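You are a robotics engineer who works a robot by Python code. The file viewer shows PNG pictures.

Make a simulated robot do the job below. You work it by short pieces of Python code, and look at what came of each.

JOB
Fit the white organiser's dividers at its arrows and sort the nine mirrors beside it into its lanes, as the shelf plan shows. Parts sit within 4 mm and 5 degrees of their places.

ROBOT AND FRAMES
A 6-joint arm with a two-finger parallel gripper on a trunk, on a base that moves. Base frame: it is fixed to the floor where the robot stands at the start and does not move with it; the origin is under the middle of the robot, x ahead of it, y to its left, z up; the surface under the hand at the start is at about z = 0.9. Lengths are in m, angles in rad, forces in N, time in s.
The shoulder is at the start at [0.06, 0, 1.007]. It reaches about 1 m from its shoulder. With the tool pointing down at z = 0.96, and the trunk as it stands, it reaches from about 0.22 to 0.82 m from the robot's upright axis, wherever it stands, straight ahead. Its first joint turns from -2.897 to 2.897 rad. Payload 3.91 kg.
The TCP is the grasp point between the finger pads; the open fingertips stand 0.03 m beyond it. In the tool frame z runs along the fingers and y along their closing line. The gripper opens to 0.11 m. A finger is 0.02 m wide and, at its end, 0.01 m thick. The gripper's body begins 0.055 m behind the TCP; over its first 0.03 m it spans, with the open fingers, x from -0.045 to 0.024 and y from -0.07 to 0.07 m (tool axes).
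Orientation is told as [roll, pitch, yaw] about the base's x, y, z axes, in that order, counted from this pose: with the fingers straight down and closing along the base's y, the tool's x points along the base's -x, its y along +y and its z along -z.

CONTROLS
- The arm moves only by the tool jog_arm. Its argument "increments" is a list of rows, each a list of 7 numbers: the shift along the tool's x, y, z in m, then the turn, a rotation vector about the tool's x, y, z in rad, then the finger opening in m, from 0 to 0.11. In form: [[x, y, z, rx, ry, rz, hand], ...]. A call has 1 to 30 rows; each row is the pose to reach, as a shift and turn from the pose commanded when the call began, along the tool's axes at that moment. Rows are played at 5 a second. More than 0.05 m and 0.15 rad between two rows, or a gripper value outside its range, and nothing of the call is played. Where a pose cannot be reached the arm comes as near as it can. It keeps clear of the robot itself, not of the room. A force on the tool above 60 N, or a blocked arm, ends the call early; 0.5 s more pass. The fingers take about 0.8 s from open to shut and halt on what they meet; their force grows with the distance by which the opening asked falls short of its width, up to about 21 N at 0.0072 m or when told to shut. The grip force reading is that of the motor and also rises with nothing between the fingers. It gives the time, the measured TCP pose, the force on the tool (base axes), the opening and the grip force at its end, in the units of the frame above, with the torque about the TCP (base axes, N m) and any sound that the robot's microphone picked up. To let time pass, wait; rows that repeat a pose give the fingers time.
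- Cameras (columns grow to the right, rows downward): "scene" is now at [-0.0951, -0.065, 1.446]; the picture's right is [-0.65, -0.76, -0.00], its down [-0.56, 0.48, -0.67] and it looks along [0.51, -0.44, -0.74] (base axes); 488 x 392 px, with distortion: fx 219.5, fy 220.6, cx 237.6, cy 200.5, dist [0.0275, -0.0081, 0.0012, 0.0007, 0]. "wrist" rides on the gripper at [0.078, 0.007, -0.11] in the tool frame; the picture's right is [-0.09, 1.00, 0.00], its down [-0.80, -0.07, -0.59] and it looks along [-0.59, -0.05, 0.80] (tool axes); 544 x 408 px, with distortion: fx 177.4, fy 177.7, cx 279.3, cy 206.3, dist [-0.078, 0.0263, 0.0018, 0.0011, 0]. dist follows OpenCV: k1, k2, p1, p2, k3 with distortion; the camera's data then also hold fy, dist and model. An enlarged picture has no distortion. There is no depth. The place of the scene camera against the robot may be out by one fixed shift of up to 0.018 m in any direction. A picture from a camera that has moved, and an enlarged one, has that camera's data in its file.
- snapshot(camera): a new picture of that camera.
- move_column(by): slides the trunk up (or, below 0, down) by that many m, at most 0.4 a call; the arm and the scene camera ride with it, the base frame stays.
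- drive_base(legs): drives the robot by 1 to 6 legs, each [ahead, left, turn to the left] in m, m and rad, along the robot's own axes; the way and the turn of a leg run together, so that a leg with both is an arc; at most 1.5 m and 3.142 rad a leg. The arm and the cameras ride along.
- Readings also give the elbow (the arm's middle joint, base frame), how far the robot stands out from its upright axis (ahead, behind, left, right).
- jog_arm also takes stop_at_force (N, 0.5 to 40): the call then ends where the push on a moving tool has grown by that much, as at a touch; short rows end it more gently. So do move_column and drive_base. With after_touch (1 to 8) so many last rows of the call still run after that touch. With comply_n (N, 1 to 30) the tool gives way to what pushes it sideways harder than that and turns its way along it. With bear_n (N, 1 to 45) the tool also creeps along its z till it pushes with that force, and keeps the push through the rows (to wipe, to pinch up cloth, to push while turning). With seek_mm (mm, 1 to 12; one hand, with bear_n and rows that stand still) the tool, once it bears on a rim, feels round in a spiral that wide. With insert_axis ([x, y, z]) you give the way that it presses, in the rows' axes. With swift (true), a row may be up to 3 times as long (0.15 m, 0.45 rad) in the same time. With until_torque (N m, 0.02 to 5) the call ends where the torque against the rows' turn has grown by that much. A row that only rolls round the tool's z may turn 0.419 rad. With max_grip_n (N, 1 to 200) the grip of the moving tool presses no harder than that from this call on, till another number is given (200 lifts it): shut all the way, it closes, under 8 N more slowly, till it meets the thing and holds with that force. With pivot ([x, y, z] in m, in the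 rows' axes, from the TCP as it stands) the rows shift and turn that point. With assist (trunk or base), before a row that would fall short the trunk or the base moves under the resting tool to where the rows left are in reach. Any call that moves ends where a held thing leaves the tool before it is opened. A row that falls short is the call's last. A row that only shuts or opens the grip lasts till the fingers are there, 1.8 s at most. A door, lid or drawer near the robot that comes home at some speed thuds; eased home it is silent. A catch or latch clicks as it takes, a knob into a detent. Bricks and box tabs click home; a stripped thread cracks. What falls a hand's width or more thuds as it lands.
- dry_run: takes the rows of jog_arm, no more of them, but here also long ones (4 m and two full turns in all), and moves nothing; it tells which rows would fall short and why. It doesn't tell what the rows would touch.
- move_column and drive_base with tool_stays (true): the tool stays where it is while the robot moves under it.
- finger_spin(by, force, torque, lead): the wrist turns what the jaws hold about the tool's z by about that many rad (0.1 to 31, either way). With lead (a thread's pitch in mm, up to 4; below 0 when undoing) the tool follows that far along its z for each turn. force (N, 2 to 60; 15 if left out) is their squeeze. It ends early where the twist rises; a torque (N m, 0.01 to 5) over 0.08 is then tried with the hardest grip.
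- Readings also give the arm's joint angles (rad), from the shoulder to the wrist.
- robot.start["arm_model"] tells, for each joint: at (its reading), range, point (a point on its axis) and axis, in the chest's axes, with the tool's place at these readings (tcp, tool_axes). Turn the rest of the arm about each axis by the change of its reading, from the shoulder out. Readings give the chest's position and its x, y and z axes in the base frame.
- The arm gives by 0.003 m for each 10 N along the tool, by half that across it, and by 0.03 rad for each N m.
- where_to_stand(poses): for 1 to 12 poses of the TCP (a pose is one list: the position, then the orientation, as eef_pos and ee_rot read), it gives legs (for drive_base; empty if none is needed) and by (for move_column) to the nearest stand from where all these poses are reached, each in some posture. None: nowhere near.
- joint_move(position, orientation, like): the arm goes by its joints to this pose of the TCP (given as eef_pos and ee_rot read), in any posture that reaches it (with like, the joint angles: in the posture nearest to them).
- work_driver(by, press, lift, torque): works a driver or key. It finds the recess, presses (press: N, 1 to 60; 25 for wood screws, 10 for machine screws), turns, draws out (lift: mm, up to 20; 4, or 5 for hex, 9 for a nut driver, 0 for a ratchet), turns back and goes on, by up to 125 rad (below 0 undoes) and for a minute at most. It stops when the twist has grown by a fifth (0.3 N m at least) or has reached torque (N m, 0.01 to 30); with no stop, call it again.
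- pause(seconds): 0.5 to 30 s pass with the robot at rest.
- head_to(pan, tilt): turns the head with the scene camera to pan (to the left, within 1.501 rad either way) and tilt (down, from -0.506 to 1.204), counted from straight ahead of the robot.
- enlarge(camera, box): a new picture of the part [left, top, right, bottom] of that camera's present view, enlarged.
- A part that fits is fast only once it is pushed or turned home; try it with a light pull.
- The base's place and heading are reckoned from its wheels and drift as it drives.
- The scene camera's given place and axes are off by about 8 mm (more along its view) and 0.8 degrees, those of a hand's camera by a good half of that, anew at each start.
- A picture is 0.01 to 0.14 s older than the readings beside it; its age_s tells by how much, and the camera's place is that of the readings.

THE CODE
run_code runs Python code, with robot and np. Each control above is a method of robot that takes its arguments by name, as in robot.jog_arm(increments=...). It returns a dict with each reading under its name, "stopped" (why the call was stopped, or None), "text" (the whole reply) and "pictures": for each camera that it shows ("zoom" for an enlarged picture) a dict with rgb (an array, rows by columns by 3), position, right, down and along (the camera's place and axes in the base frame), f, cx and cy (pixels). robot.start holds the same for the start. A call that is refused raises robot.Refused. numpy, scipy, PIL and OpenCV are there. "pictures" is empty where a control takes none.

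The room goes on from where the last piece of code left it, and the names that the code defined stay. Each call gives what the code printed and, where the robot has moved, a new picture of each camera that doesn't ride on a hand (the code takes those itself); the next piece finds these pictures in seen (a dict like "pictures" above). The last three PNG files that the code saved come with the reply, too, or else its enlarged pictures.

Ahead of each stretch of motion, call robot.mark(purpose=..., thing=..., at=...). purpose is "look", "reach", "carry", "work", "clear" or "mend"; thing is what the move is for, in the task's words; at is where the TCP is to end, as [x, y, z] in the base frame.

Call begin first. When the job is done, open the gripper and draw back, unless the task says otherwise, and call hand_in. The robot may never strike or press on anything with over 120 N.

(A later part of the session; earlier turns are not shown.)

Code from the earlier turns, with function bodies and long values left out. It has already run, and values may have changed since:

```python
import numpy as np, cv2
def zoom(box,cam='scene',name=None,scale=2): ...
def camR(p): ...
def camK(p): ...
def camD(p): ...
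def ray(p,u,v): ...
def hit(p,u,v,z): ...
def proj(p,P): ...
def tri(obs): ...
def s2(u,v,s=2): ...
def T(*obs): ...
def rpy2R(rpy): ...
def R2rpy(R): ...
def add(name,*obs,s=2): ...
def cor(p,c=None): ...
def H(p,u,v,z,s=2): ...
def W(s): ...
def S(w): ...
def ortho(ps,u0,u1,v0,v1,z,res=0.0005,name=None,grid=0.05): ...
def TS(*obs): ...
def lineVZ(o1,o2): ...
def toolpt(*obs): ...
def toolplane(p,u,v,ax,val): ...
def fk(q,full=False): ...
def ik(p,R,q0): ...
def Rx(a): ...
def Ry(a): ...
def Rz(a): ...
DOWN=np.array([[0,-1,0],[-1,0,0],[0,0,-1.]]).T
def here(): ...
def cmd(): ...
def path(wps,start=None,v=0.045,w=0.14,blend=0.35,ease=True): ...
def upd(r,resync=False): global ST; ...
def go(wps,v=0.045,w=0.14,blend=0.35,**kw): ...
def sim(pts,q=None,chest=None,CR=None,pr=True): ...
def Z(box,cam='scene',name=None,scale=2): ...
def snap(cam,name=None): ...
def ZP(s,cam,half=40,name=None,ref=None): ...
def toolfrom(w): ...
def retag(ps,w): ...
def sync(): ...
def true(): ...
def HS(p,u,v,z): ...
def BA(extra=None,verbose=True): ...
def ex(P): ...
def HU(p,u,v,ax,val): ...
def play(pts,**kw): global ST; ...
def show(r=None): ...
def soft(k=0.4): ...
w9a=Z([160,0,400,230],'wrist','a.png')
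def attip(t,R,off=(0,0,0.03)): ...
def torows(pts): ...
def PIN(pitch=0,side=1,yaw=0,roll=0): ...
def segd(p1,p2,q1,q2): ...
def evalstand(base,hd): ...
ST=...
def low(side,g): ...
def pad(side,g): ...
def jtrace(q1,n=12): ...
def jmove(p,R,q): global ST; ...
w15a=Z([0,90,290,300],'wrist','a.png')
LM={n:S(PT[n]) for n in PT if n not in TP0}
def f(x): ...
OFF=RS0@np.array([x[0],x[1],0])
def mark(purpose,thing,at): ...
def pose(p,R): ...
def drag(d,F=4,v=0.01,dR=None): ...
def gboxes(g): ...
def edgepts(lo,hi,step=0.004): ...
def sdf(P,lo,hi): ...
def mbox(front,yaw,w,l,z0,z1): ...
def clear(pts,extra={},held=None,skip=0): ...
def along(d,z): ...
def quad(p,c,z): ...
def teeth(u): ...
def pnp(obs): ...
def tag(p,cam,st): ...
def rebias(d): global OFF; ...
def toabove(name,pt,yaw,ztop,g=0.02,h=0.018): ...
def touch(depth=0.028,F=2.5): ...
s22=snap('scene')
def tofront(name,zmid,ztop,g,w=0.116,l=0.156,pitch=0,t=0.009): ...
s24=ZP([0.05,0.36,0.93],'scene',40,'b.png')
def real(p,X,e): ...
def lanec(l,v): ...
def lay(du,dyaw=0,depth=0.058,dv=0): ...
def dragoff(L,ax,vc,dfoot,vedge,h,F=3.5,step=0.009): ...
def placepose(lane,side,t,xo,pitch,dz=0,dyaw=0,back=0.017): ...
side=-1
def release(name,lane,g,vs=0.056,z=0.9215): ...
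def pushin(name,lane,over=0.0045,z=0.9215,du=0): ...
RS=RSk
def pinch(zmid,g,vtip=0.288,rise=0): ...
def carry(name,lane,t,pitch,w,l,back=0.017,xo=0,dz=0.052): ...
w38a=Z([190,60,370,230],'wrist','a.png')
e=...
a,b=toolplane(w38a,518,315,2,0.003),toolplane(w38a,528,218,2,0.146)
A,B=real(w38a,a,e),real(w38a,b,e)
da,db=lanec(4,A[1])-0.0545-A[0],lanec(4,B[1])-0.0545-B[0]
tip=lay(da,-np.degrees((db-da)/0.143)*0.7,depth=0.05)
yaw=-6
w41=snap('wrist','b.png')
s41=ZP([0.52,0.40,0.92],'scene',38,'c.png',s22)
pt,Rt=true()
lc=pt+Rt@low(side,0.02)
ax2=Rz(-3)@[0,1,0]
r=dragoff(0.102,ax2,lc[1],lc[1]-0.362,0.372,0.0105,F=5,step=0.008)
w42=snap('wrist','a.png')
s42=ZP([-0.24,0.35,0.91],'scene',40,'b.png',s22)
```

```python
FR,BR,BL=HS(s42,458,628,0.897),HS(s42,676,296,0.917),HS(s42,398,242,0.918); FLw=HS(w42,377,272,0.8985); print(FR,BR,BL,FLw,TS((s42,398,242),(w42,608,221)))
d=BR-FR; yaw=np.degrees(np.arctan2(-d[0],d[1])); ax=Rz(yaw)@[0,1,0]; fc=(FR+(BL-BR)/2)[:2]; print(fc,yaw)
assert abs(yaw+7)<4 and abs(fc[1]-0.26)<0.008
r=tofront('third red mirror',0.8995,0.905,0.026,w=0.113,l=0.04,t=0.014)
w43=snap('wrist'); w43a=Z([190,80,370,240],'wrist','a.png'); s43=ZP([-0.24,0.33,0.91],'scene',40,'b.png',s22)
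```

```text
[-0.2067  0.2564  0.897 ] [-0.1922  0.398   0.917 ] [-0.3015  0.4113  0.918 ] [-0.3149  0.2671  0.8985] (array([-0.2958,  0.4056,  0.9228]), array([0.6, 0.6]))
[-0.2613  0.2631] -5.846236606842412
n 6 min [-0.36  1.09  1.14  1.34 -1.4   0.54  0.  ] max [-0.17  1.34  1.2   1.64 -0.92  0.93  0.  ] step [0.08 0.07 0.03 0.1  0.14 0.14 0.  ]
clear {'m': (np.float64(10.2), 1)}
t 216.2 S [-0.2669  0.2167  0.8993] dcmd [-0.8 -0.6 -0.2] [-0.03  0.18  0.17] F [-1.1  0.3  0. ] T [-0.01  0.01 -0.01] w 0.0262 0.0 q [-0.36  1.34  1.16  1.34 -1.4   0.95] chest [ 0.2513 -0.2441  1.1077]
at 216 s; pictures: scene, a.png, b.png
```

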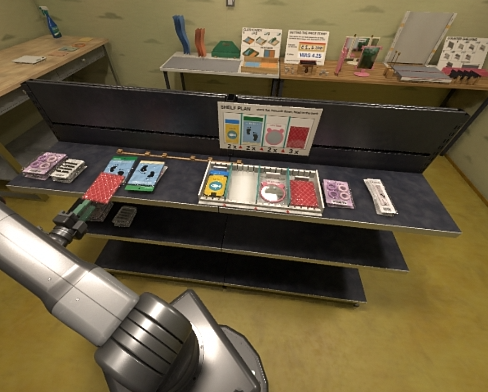

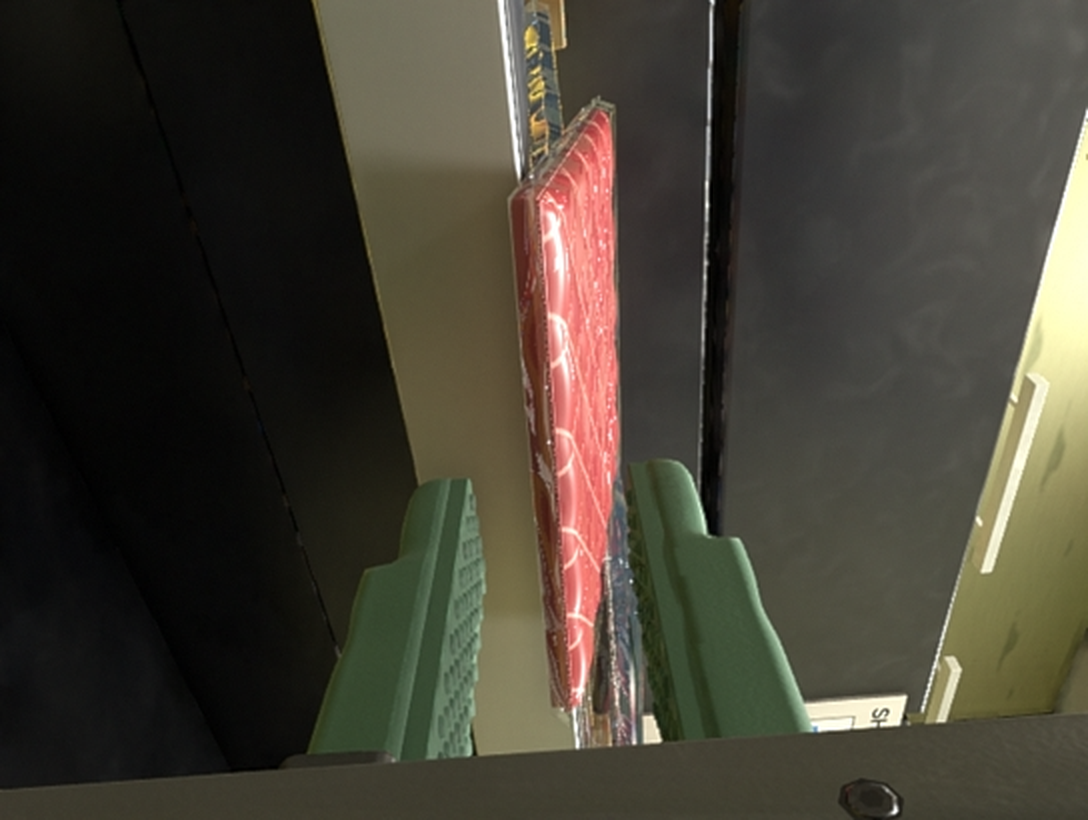

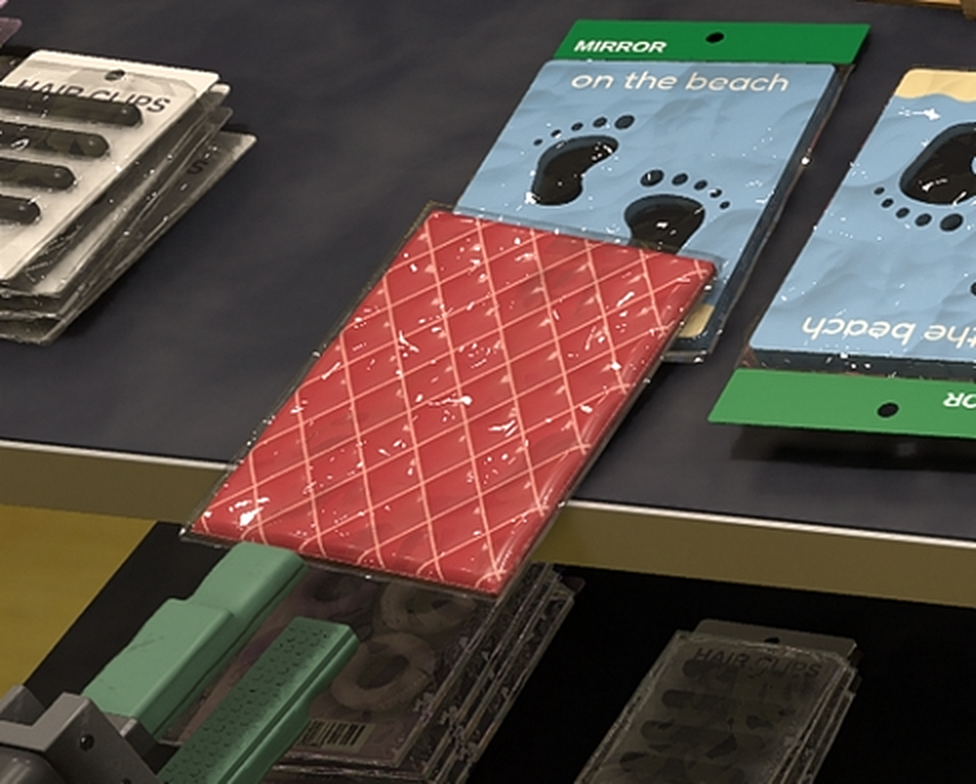

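```python
a,b,c=TS((s43,188,530),(w43a,535,192)),TS((s43,498,594),(w43a,570,708)),TS((s43,433,211),(w43a,598,108)); print(a,b,c)
pt,Rt=true(); f_=(a[0]+b[0])/2; print(Rt.T@(f_-pt),toolplane(w43a,535,192,2,0.046),toolplane(w43a,598,108,2,0.188))
fc=f_[:2]
t=pinch(0.9005,0.026,vtip=0.2885,rise=0.013)
r=carry('third red mirror',4,t,0.5,0.113,0.145,back=0.018,dz=0.042)
w44=snap('wrist'); w44a=Z([190,60,370,230],'wrist','a.png')
```

```text
(array([-0.314 ,  0.2653,  0.9012]), array([0.3, 0.3])) (array([-0.2051,  0.2553,  0.8977]), array([0.5, 0.5])) (array([-0.2986,  0.4064,  0.9191]), array([0.5, 0.5]))
[-0.003   0.0003  0.0442] [0.0512 0.0016 0.046 ] [0.0499 0.0196 0.188 ]
t 218.4 S [-0.2599  0.2578  0.8987] dcmd [-0.2 -0.8 -1.8] [ 0.04  0.07 -0.13] F [-0.2 -0.2  1. ] T [0.02 0.01 0.  ] w 0.0262 0.0 q [-0.29  1.34  1.12  1.3  -1.36  0.92] chest [ 0.2513 -0.244   1.1077]
t 220.0 S [-0.2592  0.2577  0.9125] dcmd [ 0.5 -0.9 -1. ] [-0.16  0.02 -0.16] F [ 0.3 -0.7  0.3] T [-0.08  0.03 -0.01] w 0.0084 20.9 q [-0.29  1.31  1.14  1.3  -1.35  0.91] chest [ 0.2513 -0.2438  1.1077]
n 24 min [-0.29  1.03  1.13 -0.84 -1.69  0.84  0.  ] max [ 1.66  1.3   2.16  1.3  -1.32  1.72  0.  ] step [0.16 0.09 0.12 0.17 0.06 0.1  0.  ]
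clear {'d2': (np.float64(7.2), 23)}
t 225.8 S [0.5696 0.2679 0.9634] dcmd [-1.2 -2.2 -1.2] [ 0.1   0.14 -0.4 ] F [ 0.6  0.3 -1. ] T [-0.12  0.   -0.04] w 0.0084 20.9 q [ 1.67  1.17  1.78 -0.84 -1.44  1.71] chest [ 0.2544 -0.2437  1.1069]
at 226 s; pictures: scene, a.png
```

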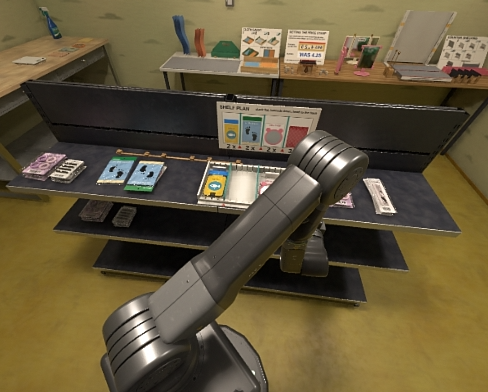

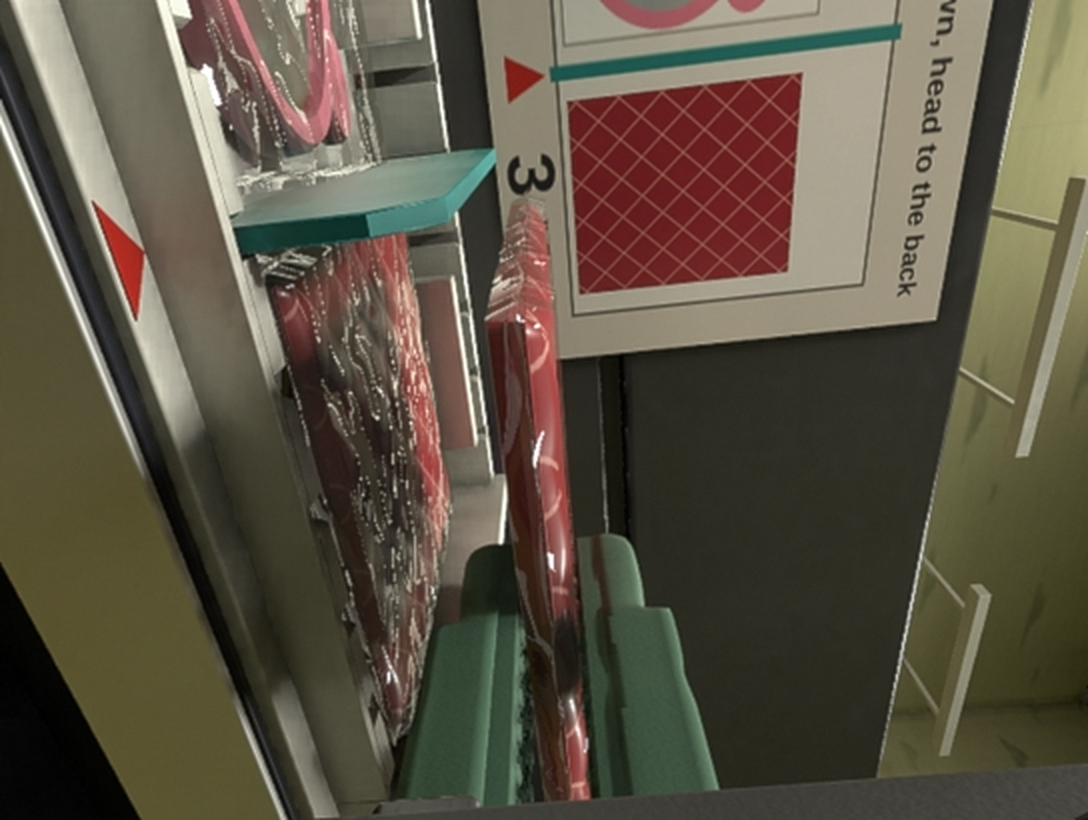

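```python
e=pnp([((0.5105,0.324,0.9518),w44a,450,224),((0.5118,0.5095,0.9518),w44a,496,162),(LM['ar3L'],w44a,92,200),(LM['ar3R'],w44a,137,322),((0.5422,0.4743,0.9329),w44a,449,279),(LM['stop4Rf'],w44a,474,446)])
a,b=toolplane(w44a,520,322,2,0.003),toolplane(w44a,528,205,2,0.146); A,B=real(w44a,a,e),real(w44a,b,e); print(a,b,A,B)
da,db=lanec(4,A[1])-0.0545-A[0],lanec(4,B[1])-0.0545-B[0]; print(da,db)
assert max(abs(da),abs(db))<0.005
tip=lay(da,-np.degrees((db-da)/0.143)*0.3,depth=0.046,dv=0.002)
if tip[2]<0.926:
    r=release('third red mirror',4,0.016,vs=0.056,z=0.9225)
w45=Z([170,40,390,240],'wrist','a.png')
```

```text
hand is really at reading + [ 0.6 -0.7  1.4] mm [ 0.12 -0.1   0.1 ] deg; res [-0.5 -0.2  0.1 -0.4  0.3  0.3  0.  -0.1  0.1 -0.3 -0.   0.8]
[ 0.0531 -0.0001  0.003 ] [ 0.0544 -0.0004  0.146 ] [0.517  0.2711 0.9652] [0.5175 0.4141 0.9641]
-0.0005197865869830398 0.00013379621282516574
t 228.3 S [0.5712 0.2705 0.924 ] dcmd [ 1.  -1.6 -0. ] [ 0.18  0.06 -0.3 ] F [ 0.1 -0.6  0. ] T [ 0.05 -0.1   0.03] w 0.0084 20.8 q [ 1.67  1.26  1.73 -0.83 -1.47  1.68] chest [ 0.2546 -0.2437  1.1068]
    ["stopped in row 8: the force on the tool changed by as much as was asked; the commanded pose now lies on the row's line, as far along as the tool got"]
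pad tip [0.5717 0.3005 0.9196]
t 229.2 S [0.5713 0.2699 0.9245] dcmd [ 1.1 -2.3  0.5] [ 0.18  0.08 -0.27] F [-0.2 -0.5  0.6] T [ 0.01  0.01 -0.02] w 0.0158 0.0 q [ 1.67  1.26  1.73 -0.83 -1.47  1.68] chest [ 0.2546 -0.2437  1.1069]
t 230.6 S [0.5701 0.23   0.9401] dcmd [-0.1 -2.2 -1.1] [ 0.22  0.09 -0.29] F [ 0.2 -0.7  0. ] T [ 0.01  0.   -0.03] w 0.0158 0.1 q [ 1.75  1.22  1.83 -0.91 -1.51  1.65] chest [ 0.2546 -0.2438  1.1069]
at 231 s; pictures: scene, a.png
```

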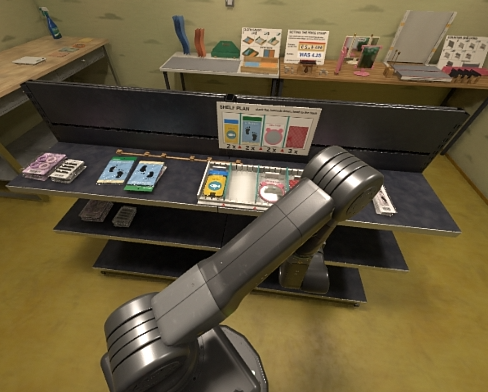

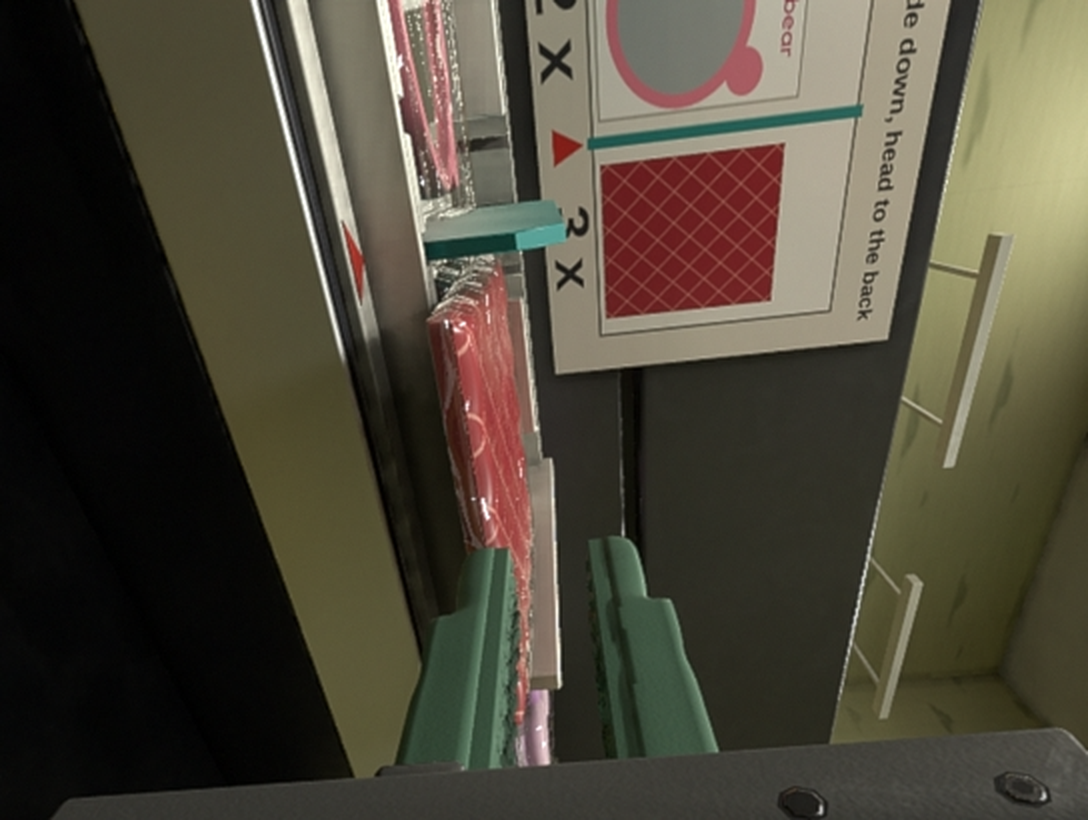

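```python
soft(0.7)
r=pushin('third red mirror',4,0.0052,0.923,du=0.0003)
assert not r['stopped']
fc=np.array([-0.2445,0.364]); yaw=6; ax=Rz(yaw)@[0,1,0]
r=toabove('first beach mirror',along(0.06,0),6,0.9085)
s46=ZP([0.52,0.40,0.92],'scene',38,'c.png',s22)
soft(0.5); r=touch()
ax2=Rz(4)@[0,1,0]
mark('work','slide the beach mirror over the shelf edge',cmd()[0]-ax2*0.1)
r=dragoff(0.1,ax2,0.424,0.058,0,0,F=5)
w47=snap('wrist','a.png'); s47=ZP([-0.22,0.36,0.91],'scene',40,'b.png',s22)
```

```text
t 233.6 S [0.5707 0.2913 0.9407] dcmd [-0.3 -2.1 -1. ] [ 0.12  0.15 -0.06] F [-0.4  0.1  0.4] T [0.03 0.02 0.02] w 0.0159 0.0 q [ 1.63  1.23  1.71 -0.8  -1.43  1.72] chest [ 0.2546 -0.2437  1.1069]
low corner [0.571  0.3213 0.9221] teeth 0.3180965
n 23 min [ 0.01  0.88  1.   -0.81 -1.44  0.37  0.  ] max [ 1.64  1.19  2.11  1.55 -0.63  1.72  0.  ] step [0.14 0.08 0.11 0.14 0.08 0.14 0.  ]
clear {'d0': (np.float64(16.2), 8), 'd1': (np.float64(15.2), 5), 'd2': (np.float64(19.2), 2)}
t 239.4 S [-0.2488  0.403   0.9608] dcmd [ 0.  -2.2  3. ] [-0.03  0.    0.2 ] F [ 0.4 -0.3 -0.2] T [ 0.01  0.   -0.02] w 0.0196 0.0 q [ 0.02  1.11  1.04  1.52 -0.62  0.4 ] chest [ 0.251  -0.2436  1.107 ]
t 241.6 S [-0.2491  0.4035  0.9394] dcmd [-0.3 -0.6 -0. ] [0.03 0.03 0.02] F [-0.1 -0.   0.7] T [-0.02  0.06  0.01] w 0.0195 0.0 q [ 0.01  1.15  1.03  1.48 -0.63  0.46] chest [ 0.251  -0.2436  1.1069]
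    ["stopped in row 8: the force on the tool changed by as much as was asked; the commanded pose now lies on the row's line, as far along as the tool got"]
low corner [-0.2511  0.4219  0.9081]
t 244.6 S [-0.2431  0.303   0.9376] dcmd [-1.2 -1.4 -1.7] [0.25 0.05 0.05] F [-0.2 -0.1  6.3] T [0.13 0.05 0.03] w 0.0185 0.0 q [-0.13  1.07  1.27  1.4  -0.76  0.68] chest [ 0.251  -0.2434  1.1075]
low corner [-0.2451  0.3216  0.9065]
at 245 s; pictures: scene, c.png, a.png, b.png
```

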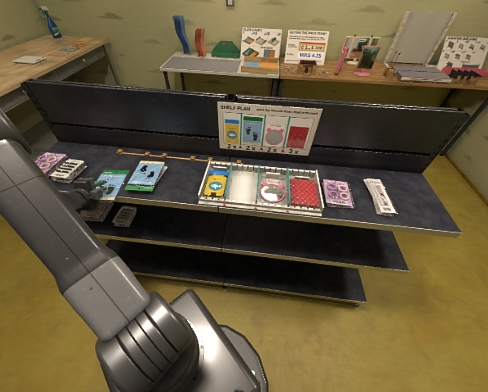

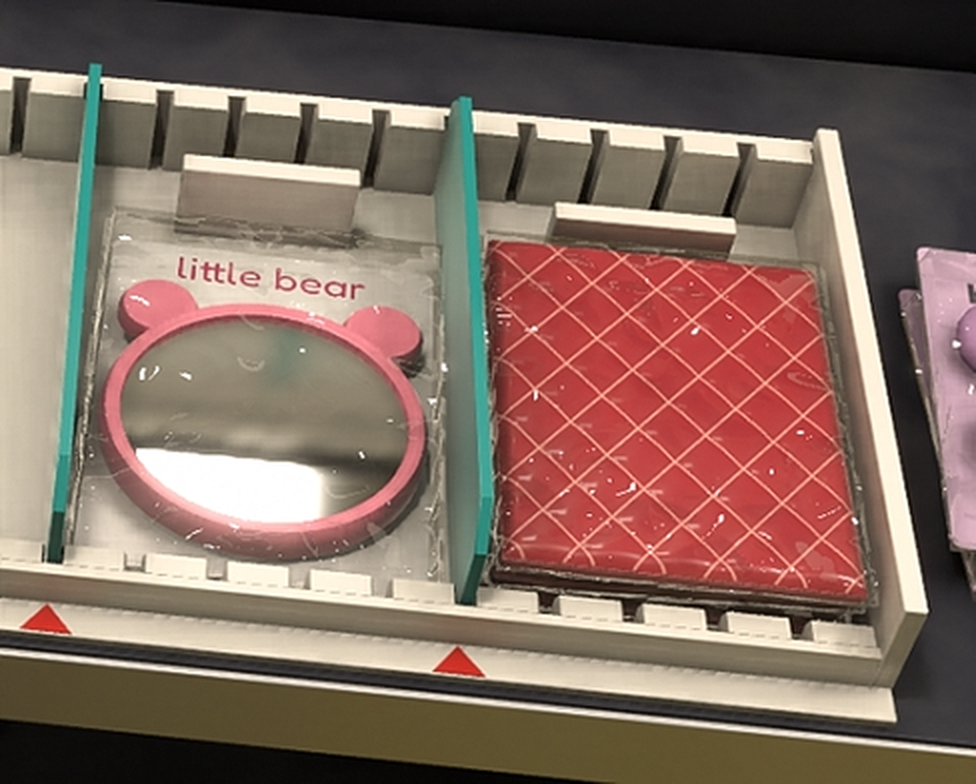

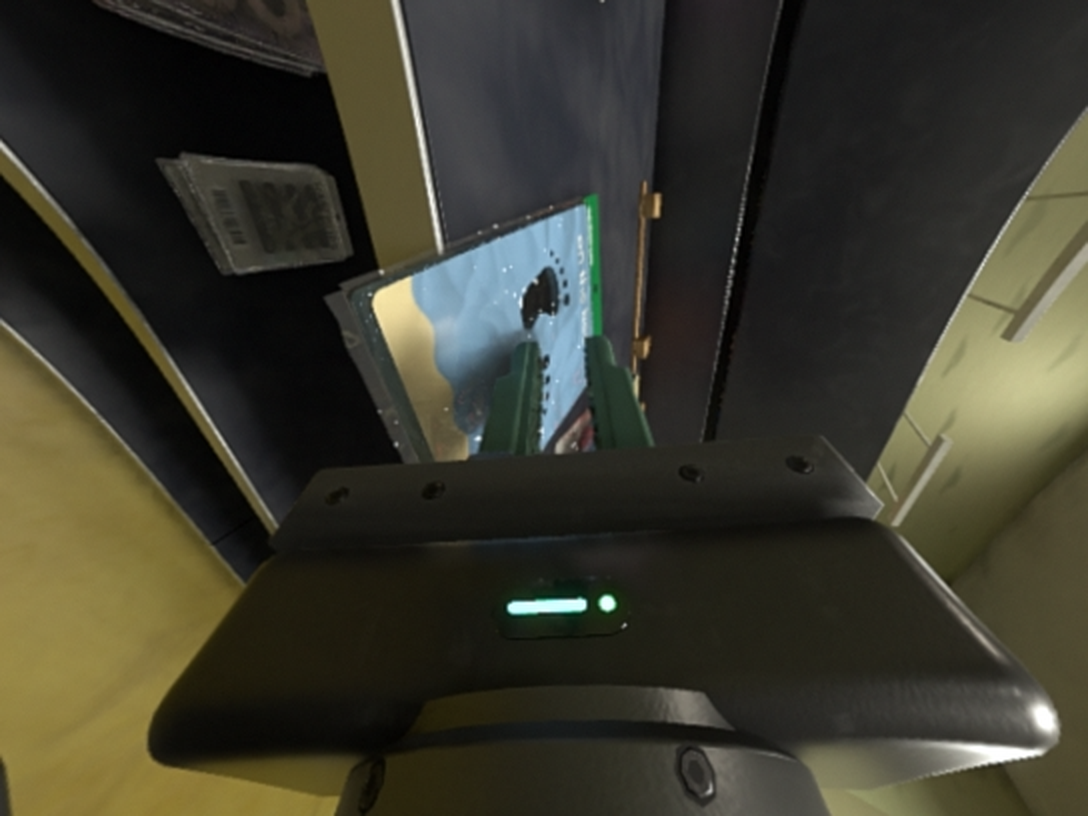

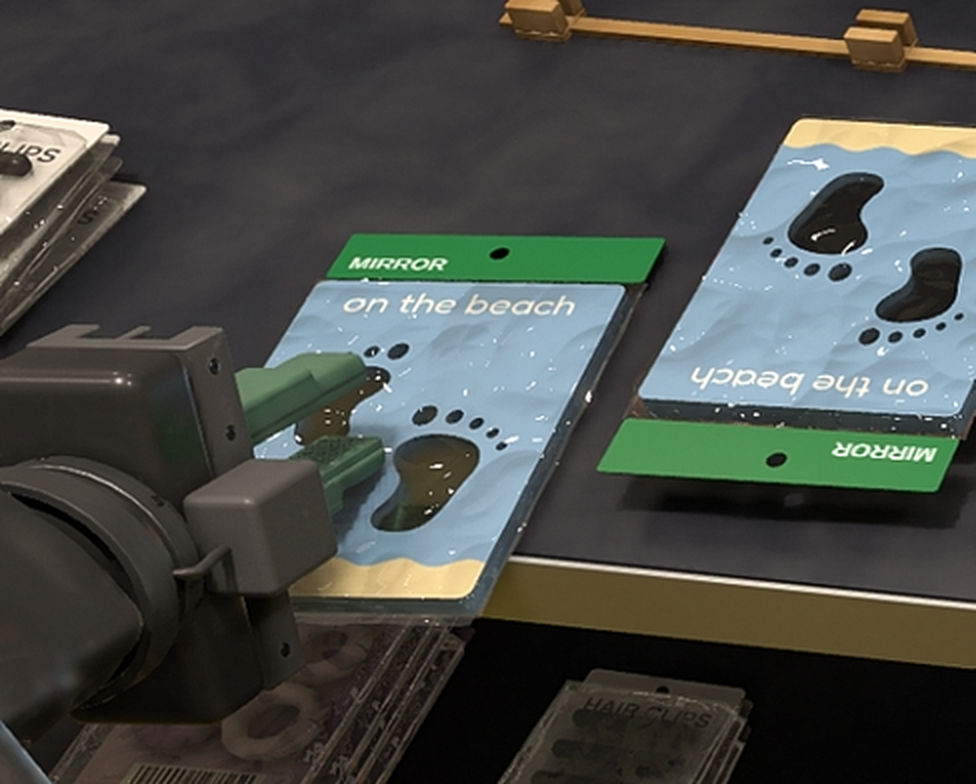

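```python
quad(s46,[(505,562),(869,597),(812,270),(492,241)],0.9255)
FR,BR,BL=[HS(s47,u,v,0.9075) for u,v in ((470,600),(626,285),(318,282))]; FLw=HS(w47,368,293,0.9065); print(FR,BR,BL,FLw,HS(s47,666,238,0.903),HS(s47,353,234,0.903))
d=BR-FR; yaw=np.degrees(np.arctan2(-d[0],d[1])); ax=Rz(yaw)@[0,1,0]; fc=((FR+(BL-BR)/2)[:2]+(FLw-(BL-BR)/2)[:2])/2; print(fc,yaw)
assert abs(yaw-6)<3 and abs(fc[1]-0.263)<0.008
fc=fc-ax[:2]*0.003
r=tofront('first beach mirror',0.903,0.908,0.023,w=0.117,l=0.185,t=0.01)
t=pinch(0.9035,0.023,vtip=0.2885)
r=carry('first beach mirror',2,t,6.5,0.117,0.184,back=0.02,dz=0.056)
w48=snap('wrist'); w48a=Z([190,60,370,230],'wrist','a.png'); s48=ZP([0.32,0.38,0.95],'scene',40,'b.png',s22)
```

```text
front [0.5732 0.3226 0.9255] yaw -0.81 -0.08 len 0.1451 wid 0.1074
[-0.1795  0.268   0.9075] [-0.1977  0.4206  0.9075] [-0.3069  0.4076  0.9075] [-0.2909  0.2568  0.9065] [-0.1985  0.4522  0.903 ] [-0.3125  0.439   0.903 ]
[-0.2352  0.2624] 6.778617074934533
n 6 min [-0.33  1.05  1.28  1.09 -1.34  0.66  0.  ] max [-0.13  1.29  1.44  1.41 -0.76  1.17  0.  ] step [0.07 0.09 0.08 0.13 0.16 0.19 0.  ]
clear {'shelf': (np.float64(19.2), 1), 'm': (np.float64(9.0), 1)}
t 246.8 S [-0.2305  0.2112  0.9014] dcmd [-1.1 -2.5 -1.6] [ 0.13 -0.16  0.22] F [-0.5  0.2 -0.1] T [-0.01 -0.01  0.01] w 0.0221 0.2 q [-0.34  1.29  1.41  1.09 -1.36  1.18] chest [ 0.2504 -0.2435  1.1075]
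t 249.7 S [-0.2344  0.258   0.9037] dcmd [ 0.4 -0.7  0.2] [ 0.08 -0.16 -0.19] F [-0.3 -0.1  0.1] T [-0.01 -0.04  0.02] w 0.0221 0.1 q [-0.26  1.3   1.33  1.04 -1.3   1.13] chest [ 0.2504 -0.2433  1.1075]
t 250.5 S [-0.2344  0.2584  0.9036] dcmd [ 0.4 -0.3  0.1] [-0.06 -0.23 -0.19] F [-0.1 -0.  -0.1] T [-0.1  -0.02  0.01] w 0.0086 21.1 q [-0.26  1.3   1.33  1.04 -1.29  1.13] chest [ 0.2505 -0.2437  1.1058]
n 18 min [-0.26  0.97  1.33 -0.16 -1.52  1.07  0.  ] max [ 1.    1.28  2.19  1.04 -1.23  1.58  0.  ] step [0.15 0.1  0.1  0.14 0.04 0.08 0.  ]
clear {'d0': (np.float64(5.3), 17), 'd1': (np.float64(5.0), 17)}
t 255.2 S [0.3202 0.2681 0.9834] dcmd [ 0.  -2.8 -0.6] [-0.25  0.03 -0.12] F [ 0.2 -0.2 -1.1] T [-0.12  0.   -0.03] w 0.0086 21.0 q [ 1.    1.05  2.17 -0.17 -1.53  1.56] chest [ 0.2542 -0.2424  1.1064]
at 255 s; pictures: scene, a.png, b.png
```

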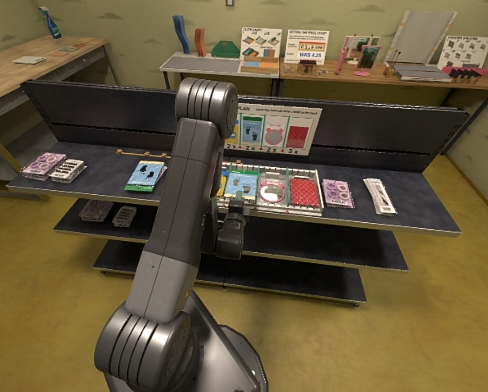

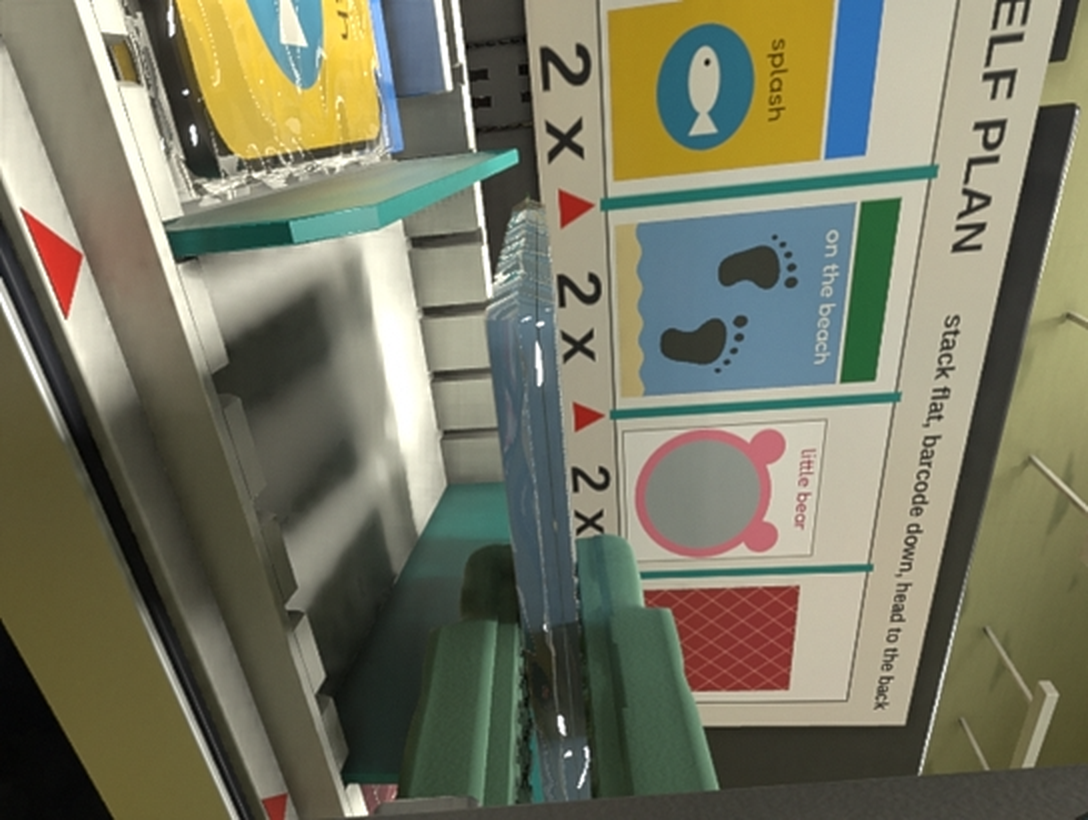

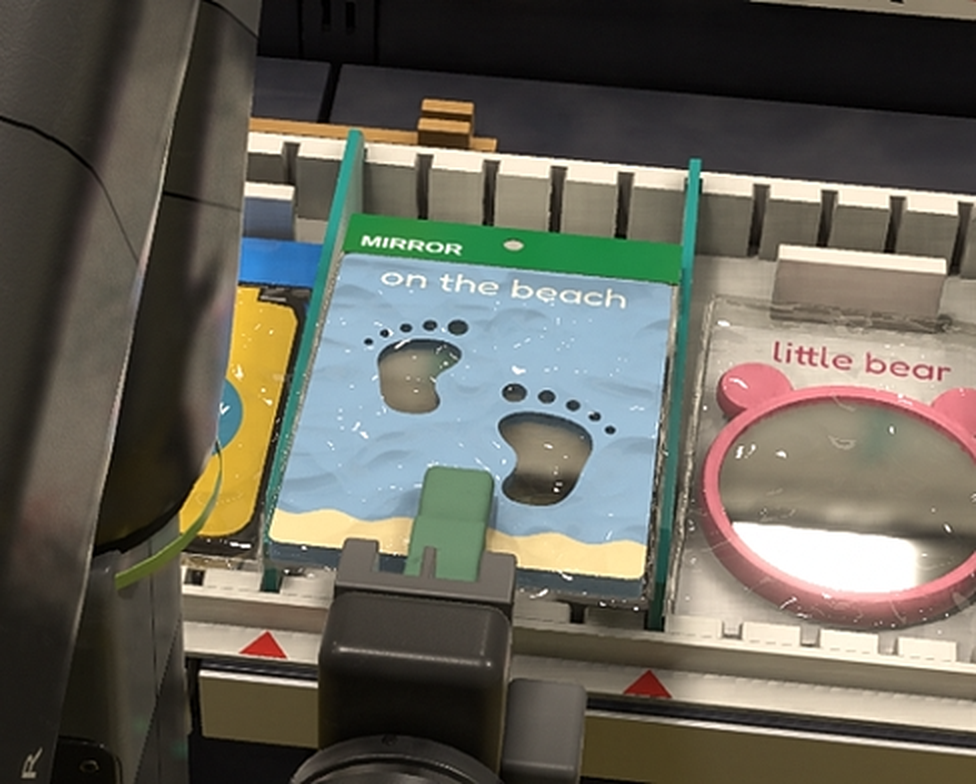

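```python
TL,TR,FL,FR=HS(s48,352,212,0.9617),HS(s48,683,243,0.9617),HS(s48,269,539,0.9873),HS(s48,642,579,0.9873); print(TL,TR,(TL+TR)/2,FL,FR,(FL+FR)/2)
print('div',HS(s48,361,131,0.9518),HS(s48,690,159,0.9518),'arrows',HS(s48,264,656,0.904),HS(s48,647,696,0.904))
e=pnp([((0.2599,0.326,0.9518),w48a,381,228),((0.2614,0.5115,0.9518),w48a,519,162),(LM['ar1L'],w48a,20,205),(LM['ar1R'],w48a,66,319),((0.3745,0.296,0.904),w48a,261,798),((0.2387,0.4928,0.9328),w48a,448,91)])
a,b=toolplane(w48a,520,322,2,0.005),toolplane(w48a,528,206,2,0.158); A,B=real(w48a,a,e),real(w48a,b,e); print(a,b,A,B,lanec(2,A[1])-0.056,lanec(2,B[1])-0.056)
```

```text
[0.2664 0.4534 0.9617] [0.3818 0.4521 0.9617] [0.3241 0.4527 0.9617] [0.2657 0.2719 0.9873] [0.3763 0.2699 0.9873] [0.321  0.2709 0.9873]
div [0.2622 0.5107 0.9518] [0.3824 0.5106 0.9518] arrows [0.2579 0.297  0.904 ] [0.3828 0.2957 0.904 ]
hand is really at reading + [-0.5  0.3  1. ] mm [ 0.03 -0.08  0.11] deg; res [ 0.2  0.2  0.1  0.1 -0.2  0.2 -0.2 -0.2  0.3 -0.2 -0.1 -0.1]
[ 0.0527 -0.0002  0.005 ] [ 0.0533 -0.0007  0.158 ] [0.2668 0.274  0.9838] [0.2675 0.4259 0.9653] 0.2640636715914001 0.2653091575229746
at 255 s; pictures: none, as the robot has not moved
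```

```python
soft(0.5)
tip=lay(-0.0018,0.3,depth=0.062,dv=0.002)
if tip[2]<0.924:
    r=release('first beach mirror',2,0.016,vs=0.06,z=0.9215)
w49=Z([170,40,390,240],'wrist','a.png'); s49=ZP([0.32,0.38,0.92],'scene',40,'b.png',s22)
```

```text
t 258.5 S [0.3177 0.273  0.9265] dcmd [-0.7  1.5 -0. ] [-0.12 -0.03 -0.34] F [ 0.8 -0.  -0.1] T [-0.04 -0.04  0.  ] w 0.0086 21.2 q [ 1.    1.23  2.1  -0.16 -1.64  1.54] chest [ 0.2544 -0.2423  1.1063]
    ["stopped in row 10: the force on the tool changed by as much as was asked; the commanded pose now lies on the row's line, as far along as the tool got"]
pad tip [0.318  0.3023 0.9187]
t 259.2 S [0.3194 0.2719 0.9264] dcmd [ 1.   0.4 -0. ] [-0.19  0.1   0.08] F [-0.6 -0.   0.9] T [ 0.03  0.   -0.04] w 0.016 0.0 q [ 1.    1.23  2.1  -0.18 -1.64  1.54] chest [ 0.2544 -0.2423  1.1063]
t 260.7 S [0.3184 0.233  0.9434] dcmd [-0.   0.5  0.1] [-0.27 -0.06  0.15] F [ 0.4 -0.4  0.8] T [ 0.01 -0.02 -0.01] w 0.016 0.1 q [ 1.03  1.22  2.22 -0.21 -1.74  1.51] chest [ 0.2544 -0.2424  1.1064]
at 261 s; pictures: scene, a.png, b.png
```

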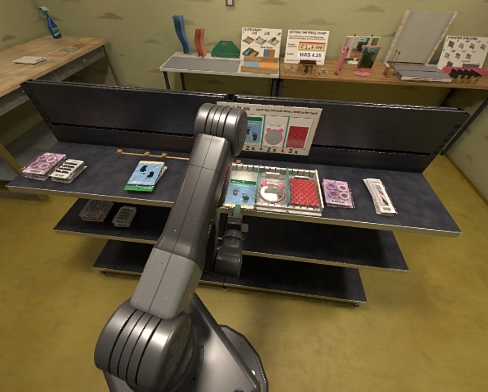

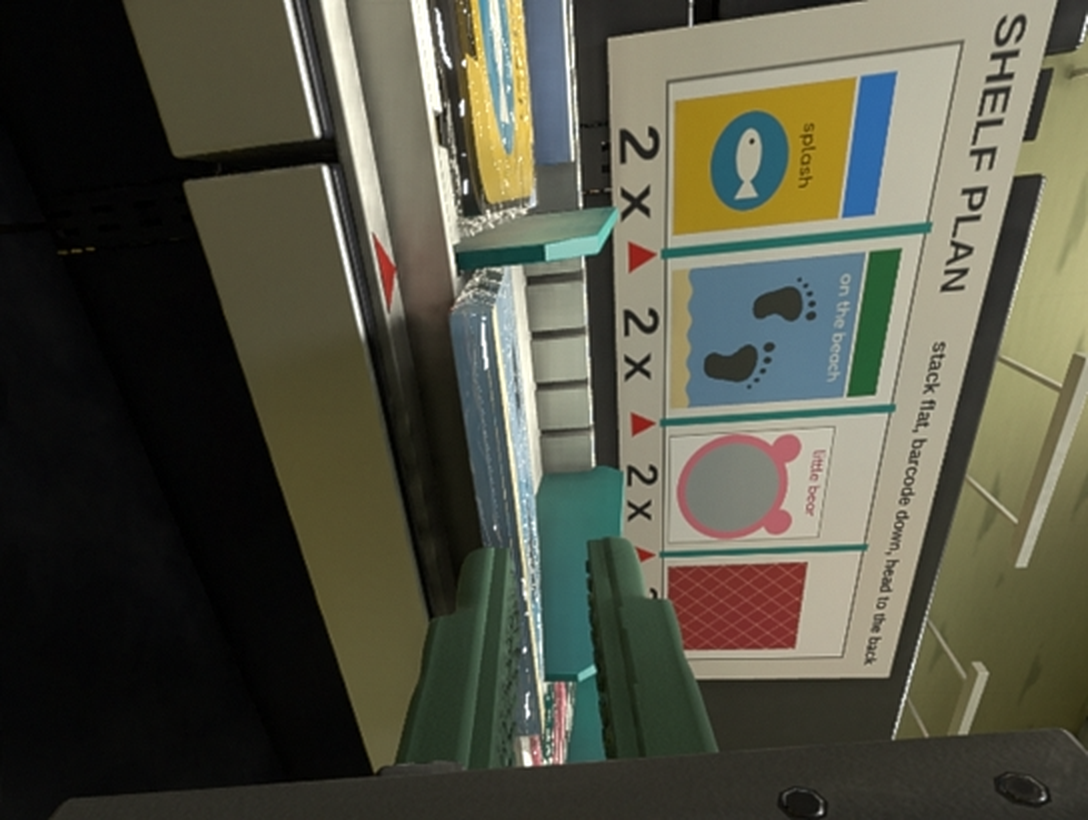

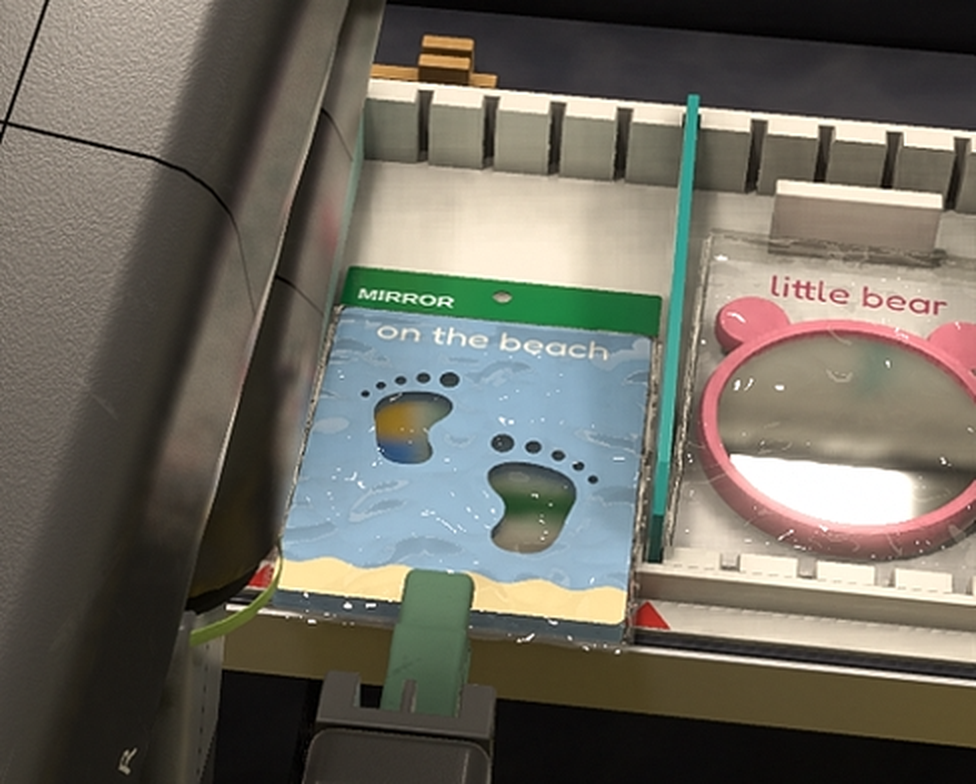

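```python
r=pushin('first beach mirror',2,0.0058,0.9215,du=0.0005)
s50=ZP([0.32,0.40,0.92],'scene',40,'b.png',s22)
s50b=ZP([-0.1,0.42,0.92],'scene',35,'a.png',s22)
print('B3 BR',HS(s24,381,168,0.8995),'FL',HS(w15a,287,178,0.8995),'BL',HS(w9a,795,222,0.8995))
```

```text
t 263.7 S [0.3187 0.2984 0.9448] dcmd [-0.6  0.   1.5] [-0.17 -0.06  0.07] F [-1.1  0.  -0.1] T [-0.01  0.03 -0.03] w 0.016 0.2 q [ 0.99  1.15  2.06 -0.16 -1.52  1.56] chest [ 0.2543 -0.2424  1.1064]
low corner [0.3188 0.326  0.9229] teeth 0.3202266
B3 BR [-0.0423  0.5056  0.8995] FL [-0.1683  0.3683  0.8995] BL [-0.149   0.5167  0.8995]
at 264 s; pictures: scene, b.png, a.png
```

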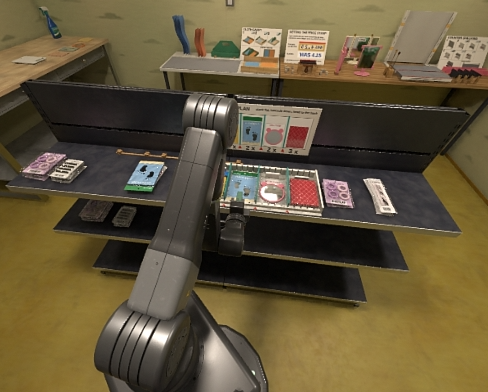

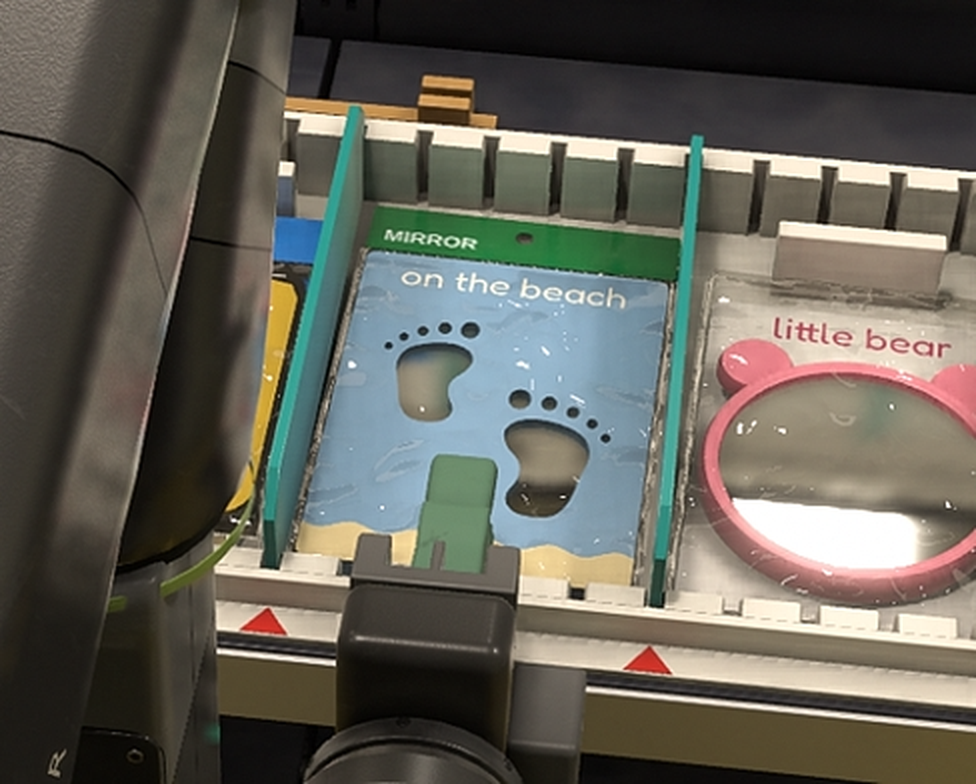

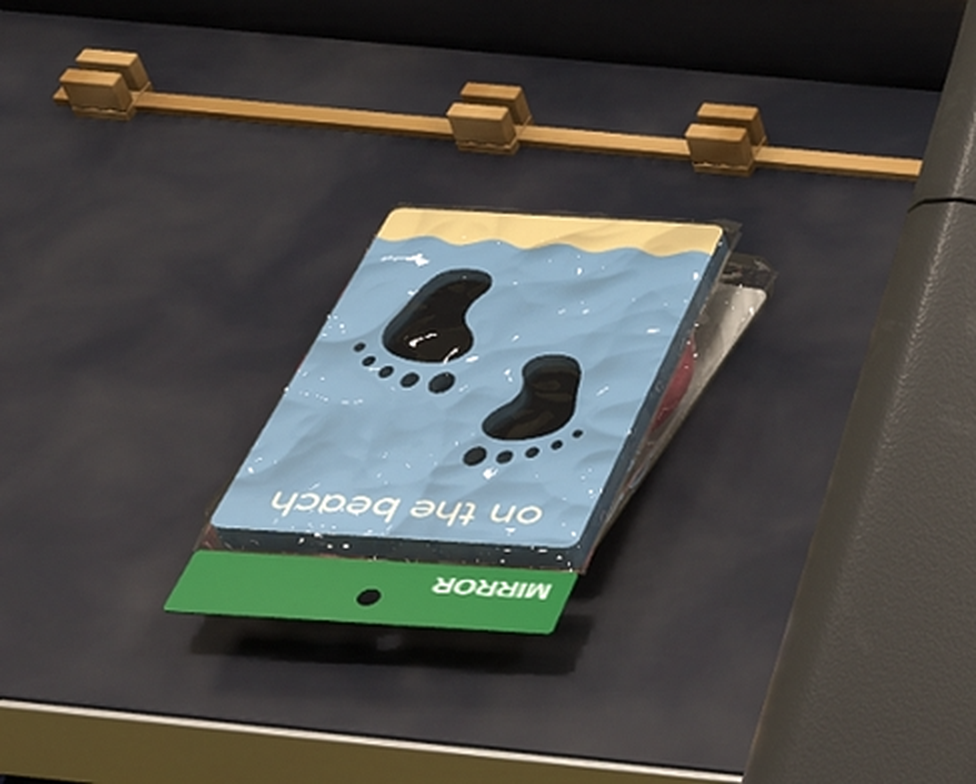

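```python
print('beach1 hdr',HS(s50,376,208,0.908),HS(s50,525,238,0.908),'back teeth',HS(s50,432,207,0.9035))
f_,y_=quad(s50b,[(208,526),(576,549),(725,226),(392,208)],0.9225); cen=f_+Rz(y_)@[0,0.0768,0]; print(cen)
p,R=cmd(); pl=p+[-0.003,-0.035,0.07]
def qfor(p,R,q0):
    c=np.array(ST['chest position']); CR=np.array(ST['chest axes']).T; q,e=ik(CR.T@(W(p)+OFF-c),CR.T@RS@R,q0); assert e<1e-3; return q
def jpts(q0,q1,g,n=16):
    c=np.array(ST['chest position']); CR=np.array(ST['chest axes']).T; out=[]
    for s in np.linspace(0,1,n):
        P,Q=fk(q0+(q1-q0)*s); out.append((S(c+CR@P-OFF),RS.T@CR@Q,g))
    return out
RT=Rz(-90+y_)@DOWN; ph=np.r_[cen[:2],1.005]
q0=qfor(pl,R,ST['joint angles']); q1=qfor(ph,RT,[0.35,0.9,0,0.9,0,1.3,2.0]); print(q0,q1)
J=jpts(q0,q1,0.016); clear(J); print(np.array([j[0] for j in J]))
```

```text
beach1 hdr [0.2682 0.5067 0.908 ] [0.3254 0.4971 0.908 ] back teeth [0.2886 0.5153 0.9035]
front [-0.1009  0.3533  0.9225] yaw 2.63 2.58 len 0.1527 wid 0.1111
[-0.1044  0.43    0.9225]
[ 0.9939  0.9495  0.      2.2146 -0.1621 -1.4783  1.5671] [ 0.2747  1.1018  0.      0.7089 -0.0009  1.3304  2.0784]
clear {'shelf': (np.float64(-24.0), 9), 'strip': (np.float64(-6.9), 6), 'front': (np.float64(-6.3), 4), 'wl': (np.float64(-17.0), 7), 'd0': (np.float64(-16.3), 4)}
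[[ 0.3164  0.2634  1.0133]
 [ 0.3012  0.2994  0.9873]
 [ 0.2835  0.3332  0.9646]
 [ 0.2632  0.3643  0.9454]
 [ 0.2403  0.3925  0.9297]
 [ 0.2151  0.4173  0.9178]
 [ 0.1875  0.4385  0.9097]
 [ 0.1578  0.4556  0.9054]
 [ 0.1264  0.4685  0.9049]
 [ 0.0935  0.4769  0.9083]
 [ 0.0597  0.4806  0.9154]
 [ 0.0255  0.4796  0.9263]
 [-0.0087  0.4739  0.9409]
 [-0.0421  0.4636  0.9589]
 [-0.0742  0.4488  0.9804]
 [-0.1045  0.43    1.005 ]]
at 264 s; pictures: none, as the robot has not moved
```

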